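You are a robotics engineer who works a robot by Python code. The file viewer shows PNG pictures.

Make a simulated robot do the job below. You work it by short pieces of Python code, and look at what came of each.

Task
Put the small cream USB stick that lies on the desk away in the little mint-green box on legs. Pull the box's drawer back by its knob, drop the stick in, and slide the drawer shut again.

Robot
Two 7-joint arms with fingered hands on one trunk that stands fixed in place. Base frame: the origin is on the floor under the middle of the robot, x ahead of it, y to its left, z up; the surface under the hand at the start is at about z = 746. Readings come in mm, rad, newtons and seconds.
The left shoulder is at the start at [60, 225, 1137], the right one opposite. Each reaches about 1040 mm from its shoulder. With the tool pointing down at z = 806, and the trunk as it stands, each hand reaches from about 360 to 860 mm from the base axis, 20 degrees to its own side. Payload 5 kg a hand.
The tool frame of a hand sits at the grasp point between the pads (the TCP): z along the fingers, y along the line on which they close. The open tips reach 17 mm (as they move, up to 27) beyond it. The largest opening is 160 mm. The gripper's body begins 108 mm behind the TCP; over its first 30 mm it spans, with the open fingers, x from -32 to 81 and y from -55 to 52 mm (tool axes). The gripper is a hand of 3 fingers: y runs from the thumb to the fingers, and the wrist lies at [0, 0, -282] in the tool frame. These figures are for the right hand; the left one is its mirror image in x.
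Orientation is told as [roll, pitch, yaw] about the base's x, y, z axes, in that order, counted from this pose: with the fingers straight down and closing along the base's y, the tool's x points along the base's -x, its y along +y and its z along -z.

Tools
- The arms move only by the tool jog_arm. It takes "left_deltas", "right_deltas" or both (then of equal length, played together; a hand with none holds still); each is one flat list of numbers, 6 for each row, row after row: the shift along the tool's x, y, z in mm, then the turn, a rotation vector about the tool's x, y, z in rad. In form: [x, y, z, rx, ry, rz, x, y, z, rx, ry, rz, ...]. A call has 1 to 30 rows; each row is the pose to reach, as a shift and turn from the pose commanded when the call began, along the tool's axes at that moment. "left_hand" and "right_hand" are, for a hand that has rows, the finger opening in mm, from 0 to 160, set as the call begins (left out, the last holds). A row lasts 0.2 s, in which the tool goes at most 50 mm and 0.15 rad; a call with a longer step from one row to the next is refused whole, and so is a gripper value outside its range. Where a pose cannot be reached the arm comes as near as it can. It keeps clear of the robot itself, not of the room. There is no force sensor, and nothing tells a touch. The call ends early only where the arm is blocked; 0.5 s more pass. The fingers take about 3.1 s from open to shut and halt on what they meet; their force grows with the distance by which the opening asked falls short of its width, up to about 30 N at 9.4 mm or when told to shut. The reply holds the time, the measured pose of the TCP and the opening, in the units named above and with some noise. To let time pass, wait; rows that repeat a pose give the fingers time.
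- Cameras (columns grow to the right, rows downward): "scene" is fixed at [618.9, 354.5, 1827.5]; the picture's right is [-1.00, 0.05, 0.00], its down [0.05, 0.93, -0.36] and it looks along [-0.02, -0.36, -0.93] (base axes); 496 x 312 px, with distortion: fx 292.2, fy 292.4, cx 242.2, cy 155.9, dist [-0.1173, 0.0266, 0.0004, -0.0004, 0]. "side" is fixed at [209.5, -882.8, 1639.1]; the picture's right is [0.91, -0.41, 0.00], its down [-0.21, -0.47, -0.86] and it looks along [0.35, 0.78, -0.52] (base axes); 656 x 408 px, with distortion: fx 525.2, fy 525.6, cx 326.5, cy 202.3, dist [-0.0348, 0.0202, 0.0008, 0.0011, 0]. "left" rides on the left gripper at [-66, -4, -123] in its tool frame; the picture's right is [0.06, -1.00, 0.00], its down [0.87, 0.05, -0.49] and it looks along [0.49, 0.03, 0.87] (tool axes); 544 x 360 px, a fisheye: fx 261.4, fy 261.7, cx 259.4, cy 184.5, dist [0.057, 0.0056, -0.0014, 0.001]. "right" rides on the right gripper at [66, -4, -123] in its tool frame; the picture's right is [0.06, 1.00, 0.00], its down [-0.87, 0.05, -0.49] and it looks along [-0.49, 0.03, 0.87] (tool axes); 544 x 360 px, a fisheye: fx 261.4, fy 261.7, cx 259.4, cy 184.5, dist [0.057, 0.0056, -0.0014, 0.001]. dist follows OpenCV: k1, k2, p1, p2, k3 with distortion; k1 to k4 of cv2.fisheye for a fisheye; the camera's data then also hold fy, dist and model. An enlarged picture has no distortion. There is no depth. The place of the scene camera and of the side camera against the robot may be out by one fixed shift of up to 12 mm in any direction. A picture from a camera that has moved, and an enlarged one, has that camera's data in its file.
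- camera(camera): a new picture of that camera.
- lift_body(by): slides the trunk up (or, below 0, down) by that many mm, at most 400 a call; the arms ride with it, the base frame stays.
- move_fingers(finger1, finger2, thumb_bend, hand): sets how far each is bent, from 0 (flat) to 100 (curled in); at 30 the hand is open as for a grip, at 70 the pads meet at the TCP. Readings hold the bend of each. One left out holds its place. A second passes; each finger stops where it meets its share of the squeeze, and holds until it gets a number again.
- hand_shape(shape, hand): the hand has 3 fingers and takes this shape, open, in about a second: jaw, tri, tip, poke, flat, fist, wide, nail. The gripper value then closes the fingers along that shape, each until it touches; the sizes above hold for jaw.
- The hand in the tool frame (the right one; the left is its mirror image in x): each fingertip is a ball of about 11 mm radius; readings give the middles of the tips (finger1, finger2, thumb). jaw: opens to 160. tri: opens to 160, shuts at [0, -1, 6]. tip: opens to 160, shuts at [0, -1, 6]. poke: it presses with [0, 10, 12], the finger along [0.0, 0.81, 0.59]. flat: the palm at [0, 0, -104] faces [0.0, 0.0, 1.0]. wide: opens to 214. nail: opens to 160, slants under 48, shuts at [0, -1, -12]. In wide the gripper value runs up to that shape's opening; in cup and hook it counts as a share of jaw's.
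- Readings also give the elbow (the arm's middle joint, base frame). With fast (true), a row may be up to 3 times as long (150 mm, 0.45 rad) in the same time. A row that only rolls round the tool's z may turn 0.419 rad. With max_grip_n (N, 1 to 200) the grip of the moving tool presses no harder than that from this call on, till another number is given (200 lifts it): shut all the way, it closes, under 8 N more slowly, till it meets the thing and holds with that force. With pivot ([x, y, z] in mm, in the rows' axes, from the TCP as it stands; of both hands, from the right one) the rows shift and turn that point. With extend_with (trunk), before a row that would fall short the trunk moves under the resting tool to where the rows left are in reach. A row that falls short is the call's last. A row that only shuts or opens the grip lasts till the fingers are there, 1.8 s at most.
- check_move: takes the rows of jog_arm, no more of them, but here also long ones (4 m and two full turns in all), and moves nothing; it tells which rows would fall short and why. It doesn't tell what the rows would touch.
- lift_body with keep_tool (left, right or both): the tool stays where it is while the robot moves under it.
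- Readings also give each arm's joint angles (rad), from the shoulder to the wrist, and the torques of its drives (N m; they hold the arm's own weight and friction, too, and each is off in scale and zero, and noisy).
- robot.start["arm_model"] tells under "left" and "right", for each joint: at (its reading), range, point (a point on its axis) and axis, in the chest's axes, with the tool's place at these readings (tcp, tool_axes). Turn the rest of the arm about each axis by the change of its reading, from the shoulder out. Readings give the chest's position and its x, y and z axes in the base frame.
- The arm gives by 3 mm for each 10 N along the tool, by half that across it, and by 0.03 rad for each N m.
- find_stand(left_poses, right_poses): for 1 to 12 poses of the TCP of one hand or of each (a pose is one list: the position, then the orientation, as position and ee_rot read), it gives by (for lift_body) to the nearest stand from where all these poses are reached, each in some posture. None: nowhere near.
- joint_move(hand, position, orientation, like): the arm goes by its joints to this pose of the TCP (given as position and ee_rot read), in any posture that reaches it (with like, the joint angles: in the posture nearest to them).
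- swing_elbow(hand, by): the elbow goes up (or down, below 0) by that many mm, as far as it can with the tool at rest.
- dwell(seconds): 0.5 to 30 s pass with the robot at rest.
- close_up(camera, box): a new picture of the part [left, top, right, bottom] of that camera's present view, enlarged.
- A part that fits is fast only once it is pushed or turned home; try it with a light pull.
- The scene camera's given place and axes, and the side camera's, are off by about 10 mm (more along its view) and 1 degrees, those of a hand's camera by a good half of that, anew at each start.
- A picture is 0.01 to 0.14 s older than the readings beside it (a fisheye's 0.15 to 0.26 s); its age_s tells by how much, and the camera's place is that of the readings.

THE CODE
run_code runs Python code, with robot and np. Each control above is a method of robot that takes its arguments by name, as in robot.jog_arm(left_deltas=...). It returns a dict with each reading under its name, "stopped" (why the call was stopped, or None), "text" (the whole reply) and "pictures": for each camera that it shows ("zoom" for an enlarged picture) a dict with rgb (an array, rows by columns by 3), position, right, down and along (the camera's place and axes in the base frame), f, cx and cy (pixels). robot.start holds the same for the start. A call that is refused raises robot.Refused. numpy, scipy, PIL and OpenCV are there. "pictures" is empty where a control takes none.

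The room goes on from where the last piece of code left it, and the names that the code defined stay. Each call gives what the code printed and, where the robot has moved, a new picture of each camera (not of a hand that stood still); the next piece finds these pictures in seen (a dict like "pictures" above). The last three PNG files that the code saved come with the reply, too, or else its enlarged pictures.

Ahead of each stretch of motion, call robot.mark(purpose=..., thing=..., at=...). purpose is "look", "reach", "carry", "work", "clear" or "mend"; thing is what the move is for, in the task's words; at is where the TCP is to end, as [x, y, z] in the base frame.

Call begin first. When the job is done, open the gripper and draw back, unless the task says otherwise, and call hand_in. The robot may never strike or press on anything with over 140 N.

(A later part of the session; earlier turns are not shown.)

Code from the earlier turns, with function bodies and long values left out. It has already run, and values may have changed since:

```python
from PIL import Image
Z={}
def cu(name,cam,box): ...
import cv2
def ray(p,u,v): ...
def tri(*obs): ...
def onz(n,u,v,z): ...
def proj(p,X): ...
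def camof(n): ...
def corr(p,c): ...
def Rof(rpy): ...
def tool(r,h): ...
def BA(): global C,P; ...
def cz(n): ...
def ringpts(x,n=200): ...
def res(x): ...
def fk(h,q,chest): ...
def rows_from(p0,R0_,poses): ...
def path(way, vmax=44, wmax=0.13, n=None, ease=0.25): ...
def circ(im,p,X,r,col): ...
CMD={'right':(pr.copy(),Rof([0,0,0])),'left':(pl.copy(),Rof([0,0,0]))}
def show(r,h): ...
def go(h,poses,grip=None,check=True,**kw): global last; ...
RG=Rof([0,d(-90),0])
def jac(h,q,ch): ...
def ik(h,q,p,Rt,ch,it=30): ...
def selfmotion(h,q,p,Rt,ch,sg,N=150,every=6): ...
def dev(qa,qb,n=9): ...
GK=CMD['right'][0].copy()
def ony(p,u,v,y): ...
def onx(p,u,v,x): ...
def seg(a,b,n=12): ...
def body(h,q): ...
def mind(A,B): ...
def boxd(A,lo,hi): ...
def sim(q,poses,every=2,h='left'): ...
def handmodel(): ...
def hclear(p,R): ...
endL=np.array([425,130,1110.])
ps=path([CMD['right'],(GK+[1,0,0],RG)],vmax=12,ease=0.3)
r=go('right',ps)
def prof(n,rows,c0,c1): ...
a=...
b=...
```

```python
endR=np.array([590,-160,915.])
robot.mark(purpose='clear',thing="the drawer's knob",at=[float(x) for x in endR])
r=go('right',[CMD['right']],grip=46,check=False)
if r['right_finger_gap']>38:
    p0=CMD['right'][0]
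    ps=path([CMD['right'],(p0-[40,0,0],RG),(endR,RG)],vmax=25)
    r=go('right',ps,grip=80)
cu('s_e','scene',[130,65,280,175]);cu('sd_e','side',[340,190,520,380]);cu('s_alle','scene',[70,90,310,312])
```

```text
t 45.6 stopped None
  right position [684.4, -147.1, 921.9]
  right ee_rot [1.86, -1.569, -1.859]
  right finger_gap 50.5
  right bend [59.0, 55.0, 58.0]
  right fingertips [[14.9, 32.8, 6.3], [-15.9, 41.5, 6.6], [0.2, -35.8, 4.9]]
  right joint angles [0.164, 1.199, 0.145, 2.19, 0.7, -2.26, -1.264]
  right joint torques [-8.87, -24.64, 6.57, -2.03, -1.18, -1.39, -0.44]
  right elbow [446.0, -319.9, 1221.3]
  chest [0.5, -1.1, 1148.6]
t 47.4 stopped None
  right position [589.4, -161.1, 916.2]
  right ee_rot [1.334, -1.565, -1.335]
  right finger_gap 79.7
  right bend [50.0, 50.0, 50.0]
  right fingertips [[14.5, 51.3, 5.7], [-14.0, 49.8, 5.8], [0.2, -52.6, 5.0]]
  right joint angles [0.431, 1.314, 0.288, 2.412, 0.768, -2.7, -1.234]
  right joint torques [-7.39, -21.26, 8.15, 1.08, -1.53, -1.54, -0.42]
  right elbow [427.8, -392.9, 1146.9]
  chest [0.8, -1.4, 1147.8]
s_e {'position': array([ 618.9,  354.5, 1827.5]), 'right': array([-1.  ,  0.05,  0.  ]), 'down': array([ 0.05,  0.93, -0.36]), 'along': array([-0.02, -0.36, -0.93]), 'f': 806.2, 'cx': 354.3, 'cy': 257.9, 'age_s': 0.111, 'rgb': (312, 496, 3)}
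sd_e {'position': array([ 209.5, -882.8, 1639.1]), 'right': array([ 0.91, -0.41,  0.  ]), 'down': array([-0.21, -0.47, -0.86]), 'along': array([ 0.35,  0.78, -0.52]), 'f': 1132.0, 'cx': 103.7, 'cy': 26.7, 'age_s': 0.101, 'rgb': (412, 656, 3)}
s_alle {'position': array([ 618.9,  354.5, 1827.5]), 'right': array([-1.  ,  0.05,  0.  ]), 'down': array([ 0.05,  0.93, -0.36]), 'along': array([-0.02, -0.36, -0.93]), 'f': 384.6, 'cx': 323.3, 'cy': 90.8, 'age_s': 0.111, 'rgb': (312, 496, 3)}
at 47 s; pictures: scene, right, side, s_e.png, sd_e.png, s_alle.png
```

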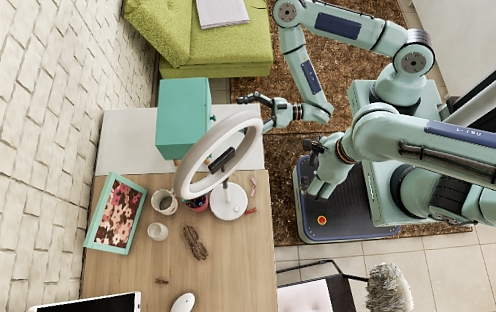

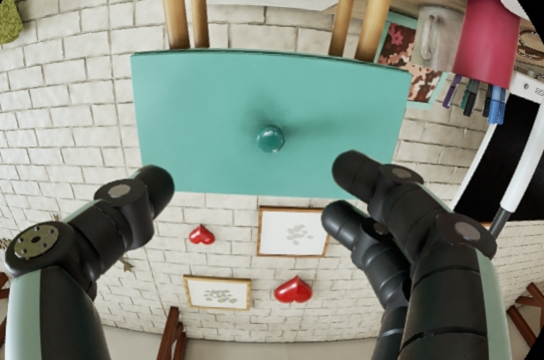

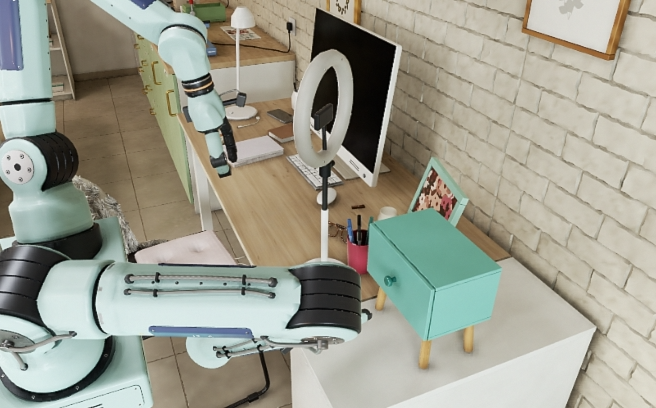

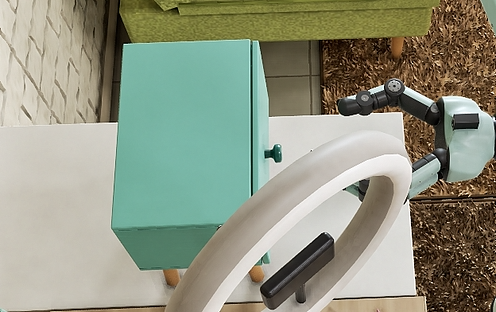

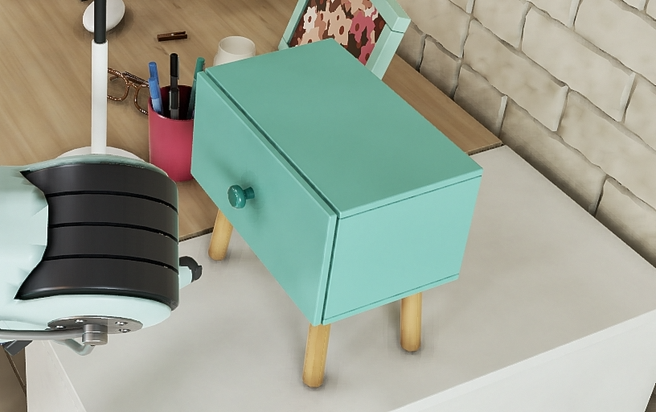

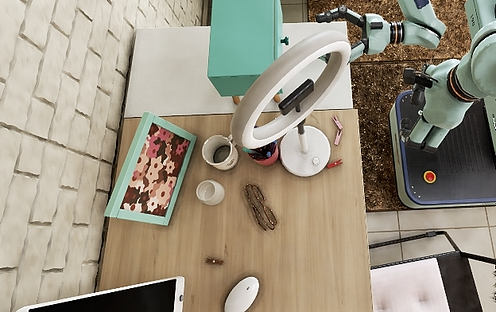

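```python
for n in('s_box','s_e'): print(n,prof(n,(50,60),244,266))
for n in('sd_box','sd_e'): print(n,prof(n,(262,264),314,340))
df=np.abs(Z['s_all']['rgb'].astype(int)-Z['s_alle']['rgb'].astype(int)).max(2).clip(0,255).astype(np.uint8)
Image.fromarray(cv2.resize(df,None,fx=2,fy=2)).save('diff.png')
```

```text
s_box [170. 170. 170. 170. 164. 228. 124.  11.  98. 186. 162. 171. 164. 189. 210. 205. 199.  88.  56.  71.  71.  70.]
s_e [166. 166. 166. 164. 161. 219.  99.  16. 103. 180. 159. 165. 161. 189. 200. 195. 183.  80.  54.  69.  67.  68.]
sd_box [172. 172. 172. 172. 173. 173. 172. 178. 194. 193. 183. 185. 185. 186. 196. 112.  48. 106. 198. 192. 182. 184. 185. 185. 185. 186.]
sd_e [160. 160. 160. 160. 158. 159. 159. 161. 170. 192. 185. 183. 184. 182. 194. 160.  73.  92. 150. 198. 182. 181. 182. 183. 183. 183.]
at 47 s; pictures: diff.png
```

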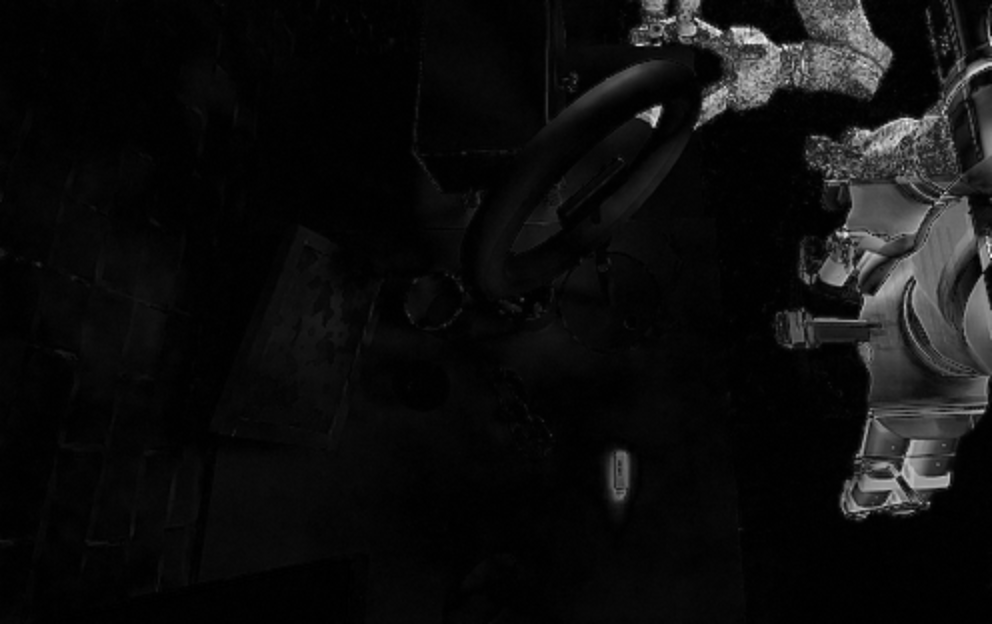

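Request:
hand_in()

```text
Handed in.
```

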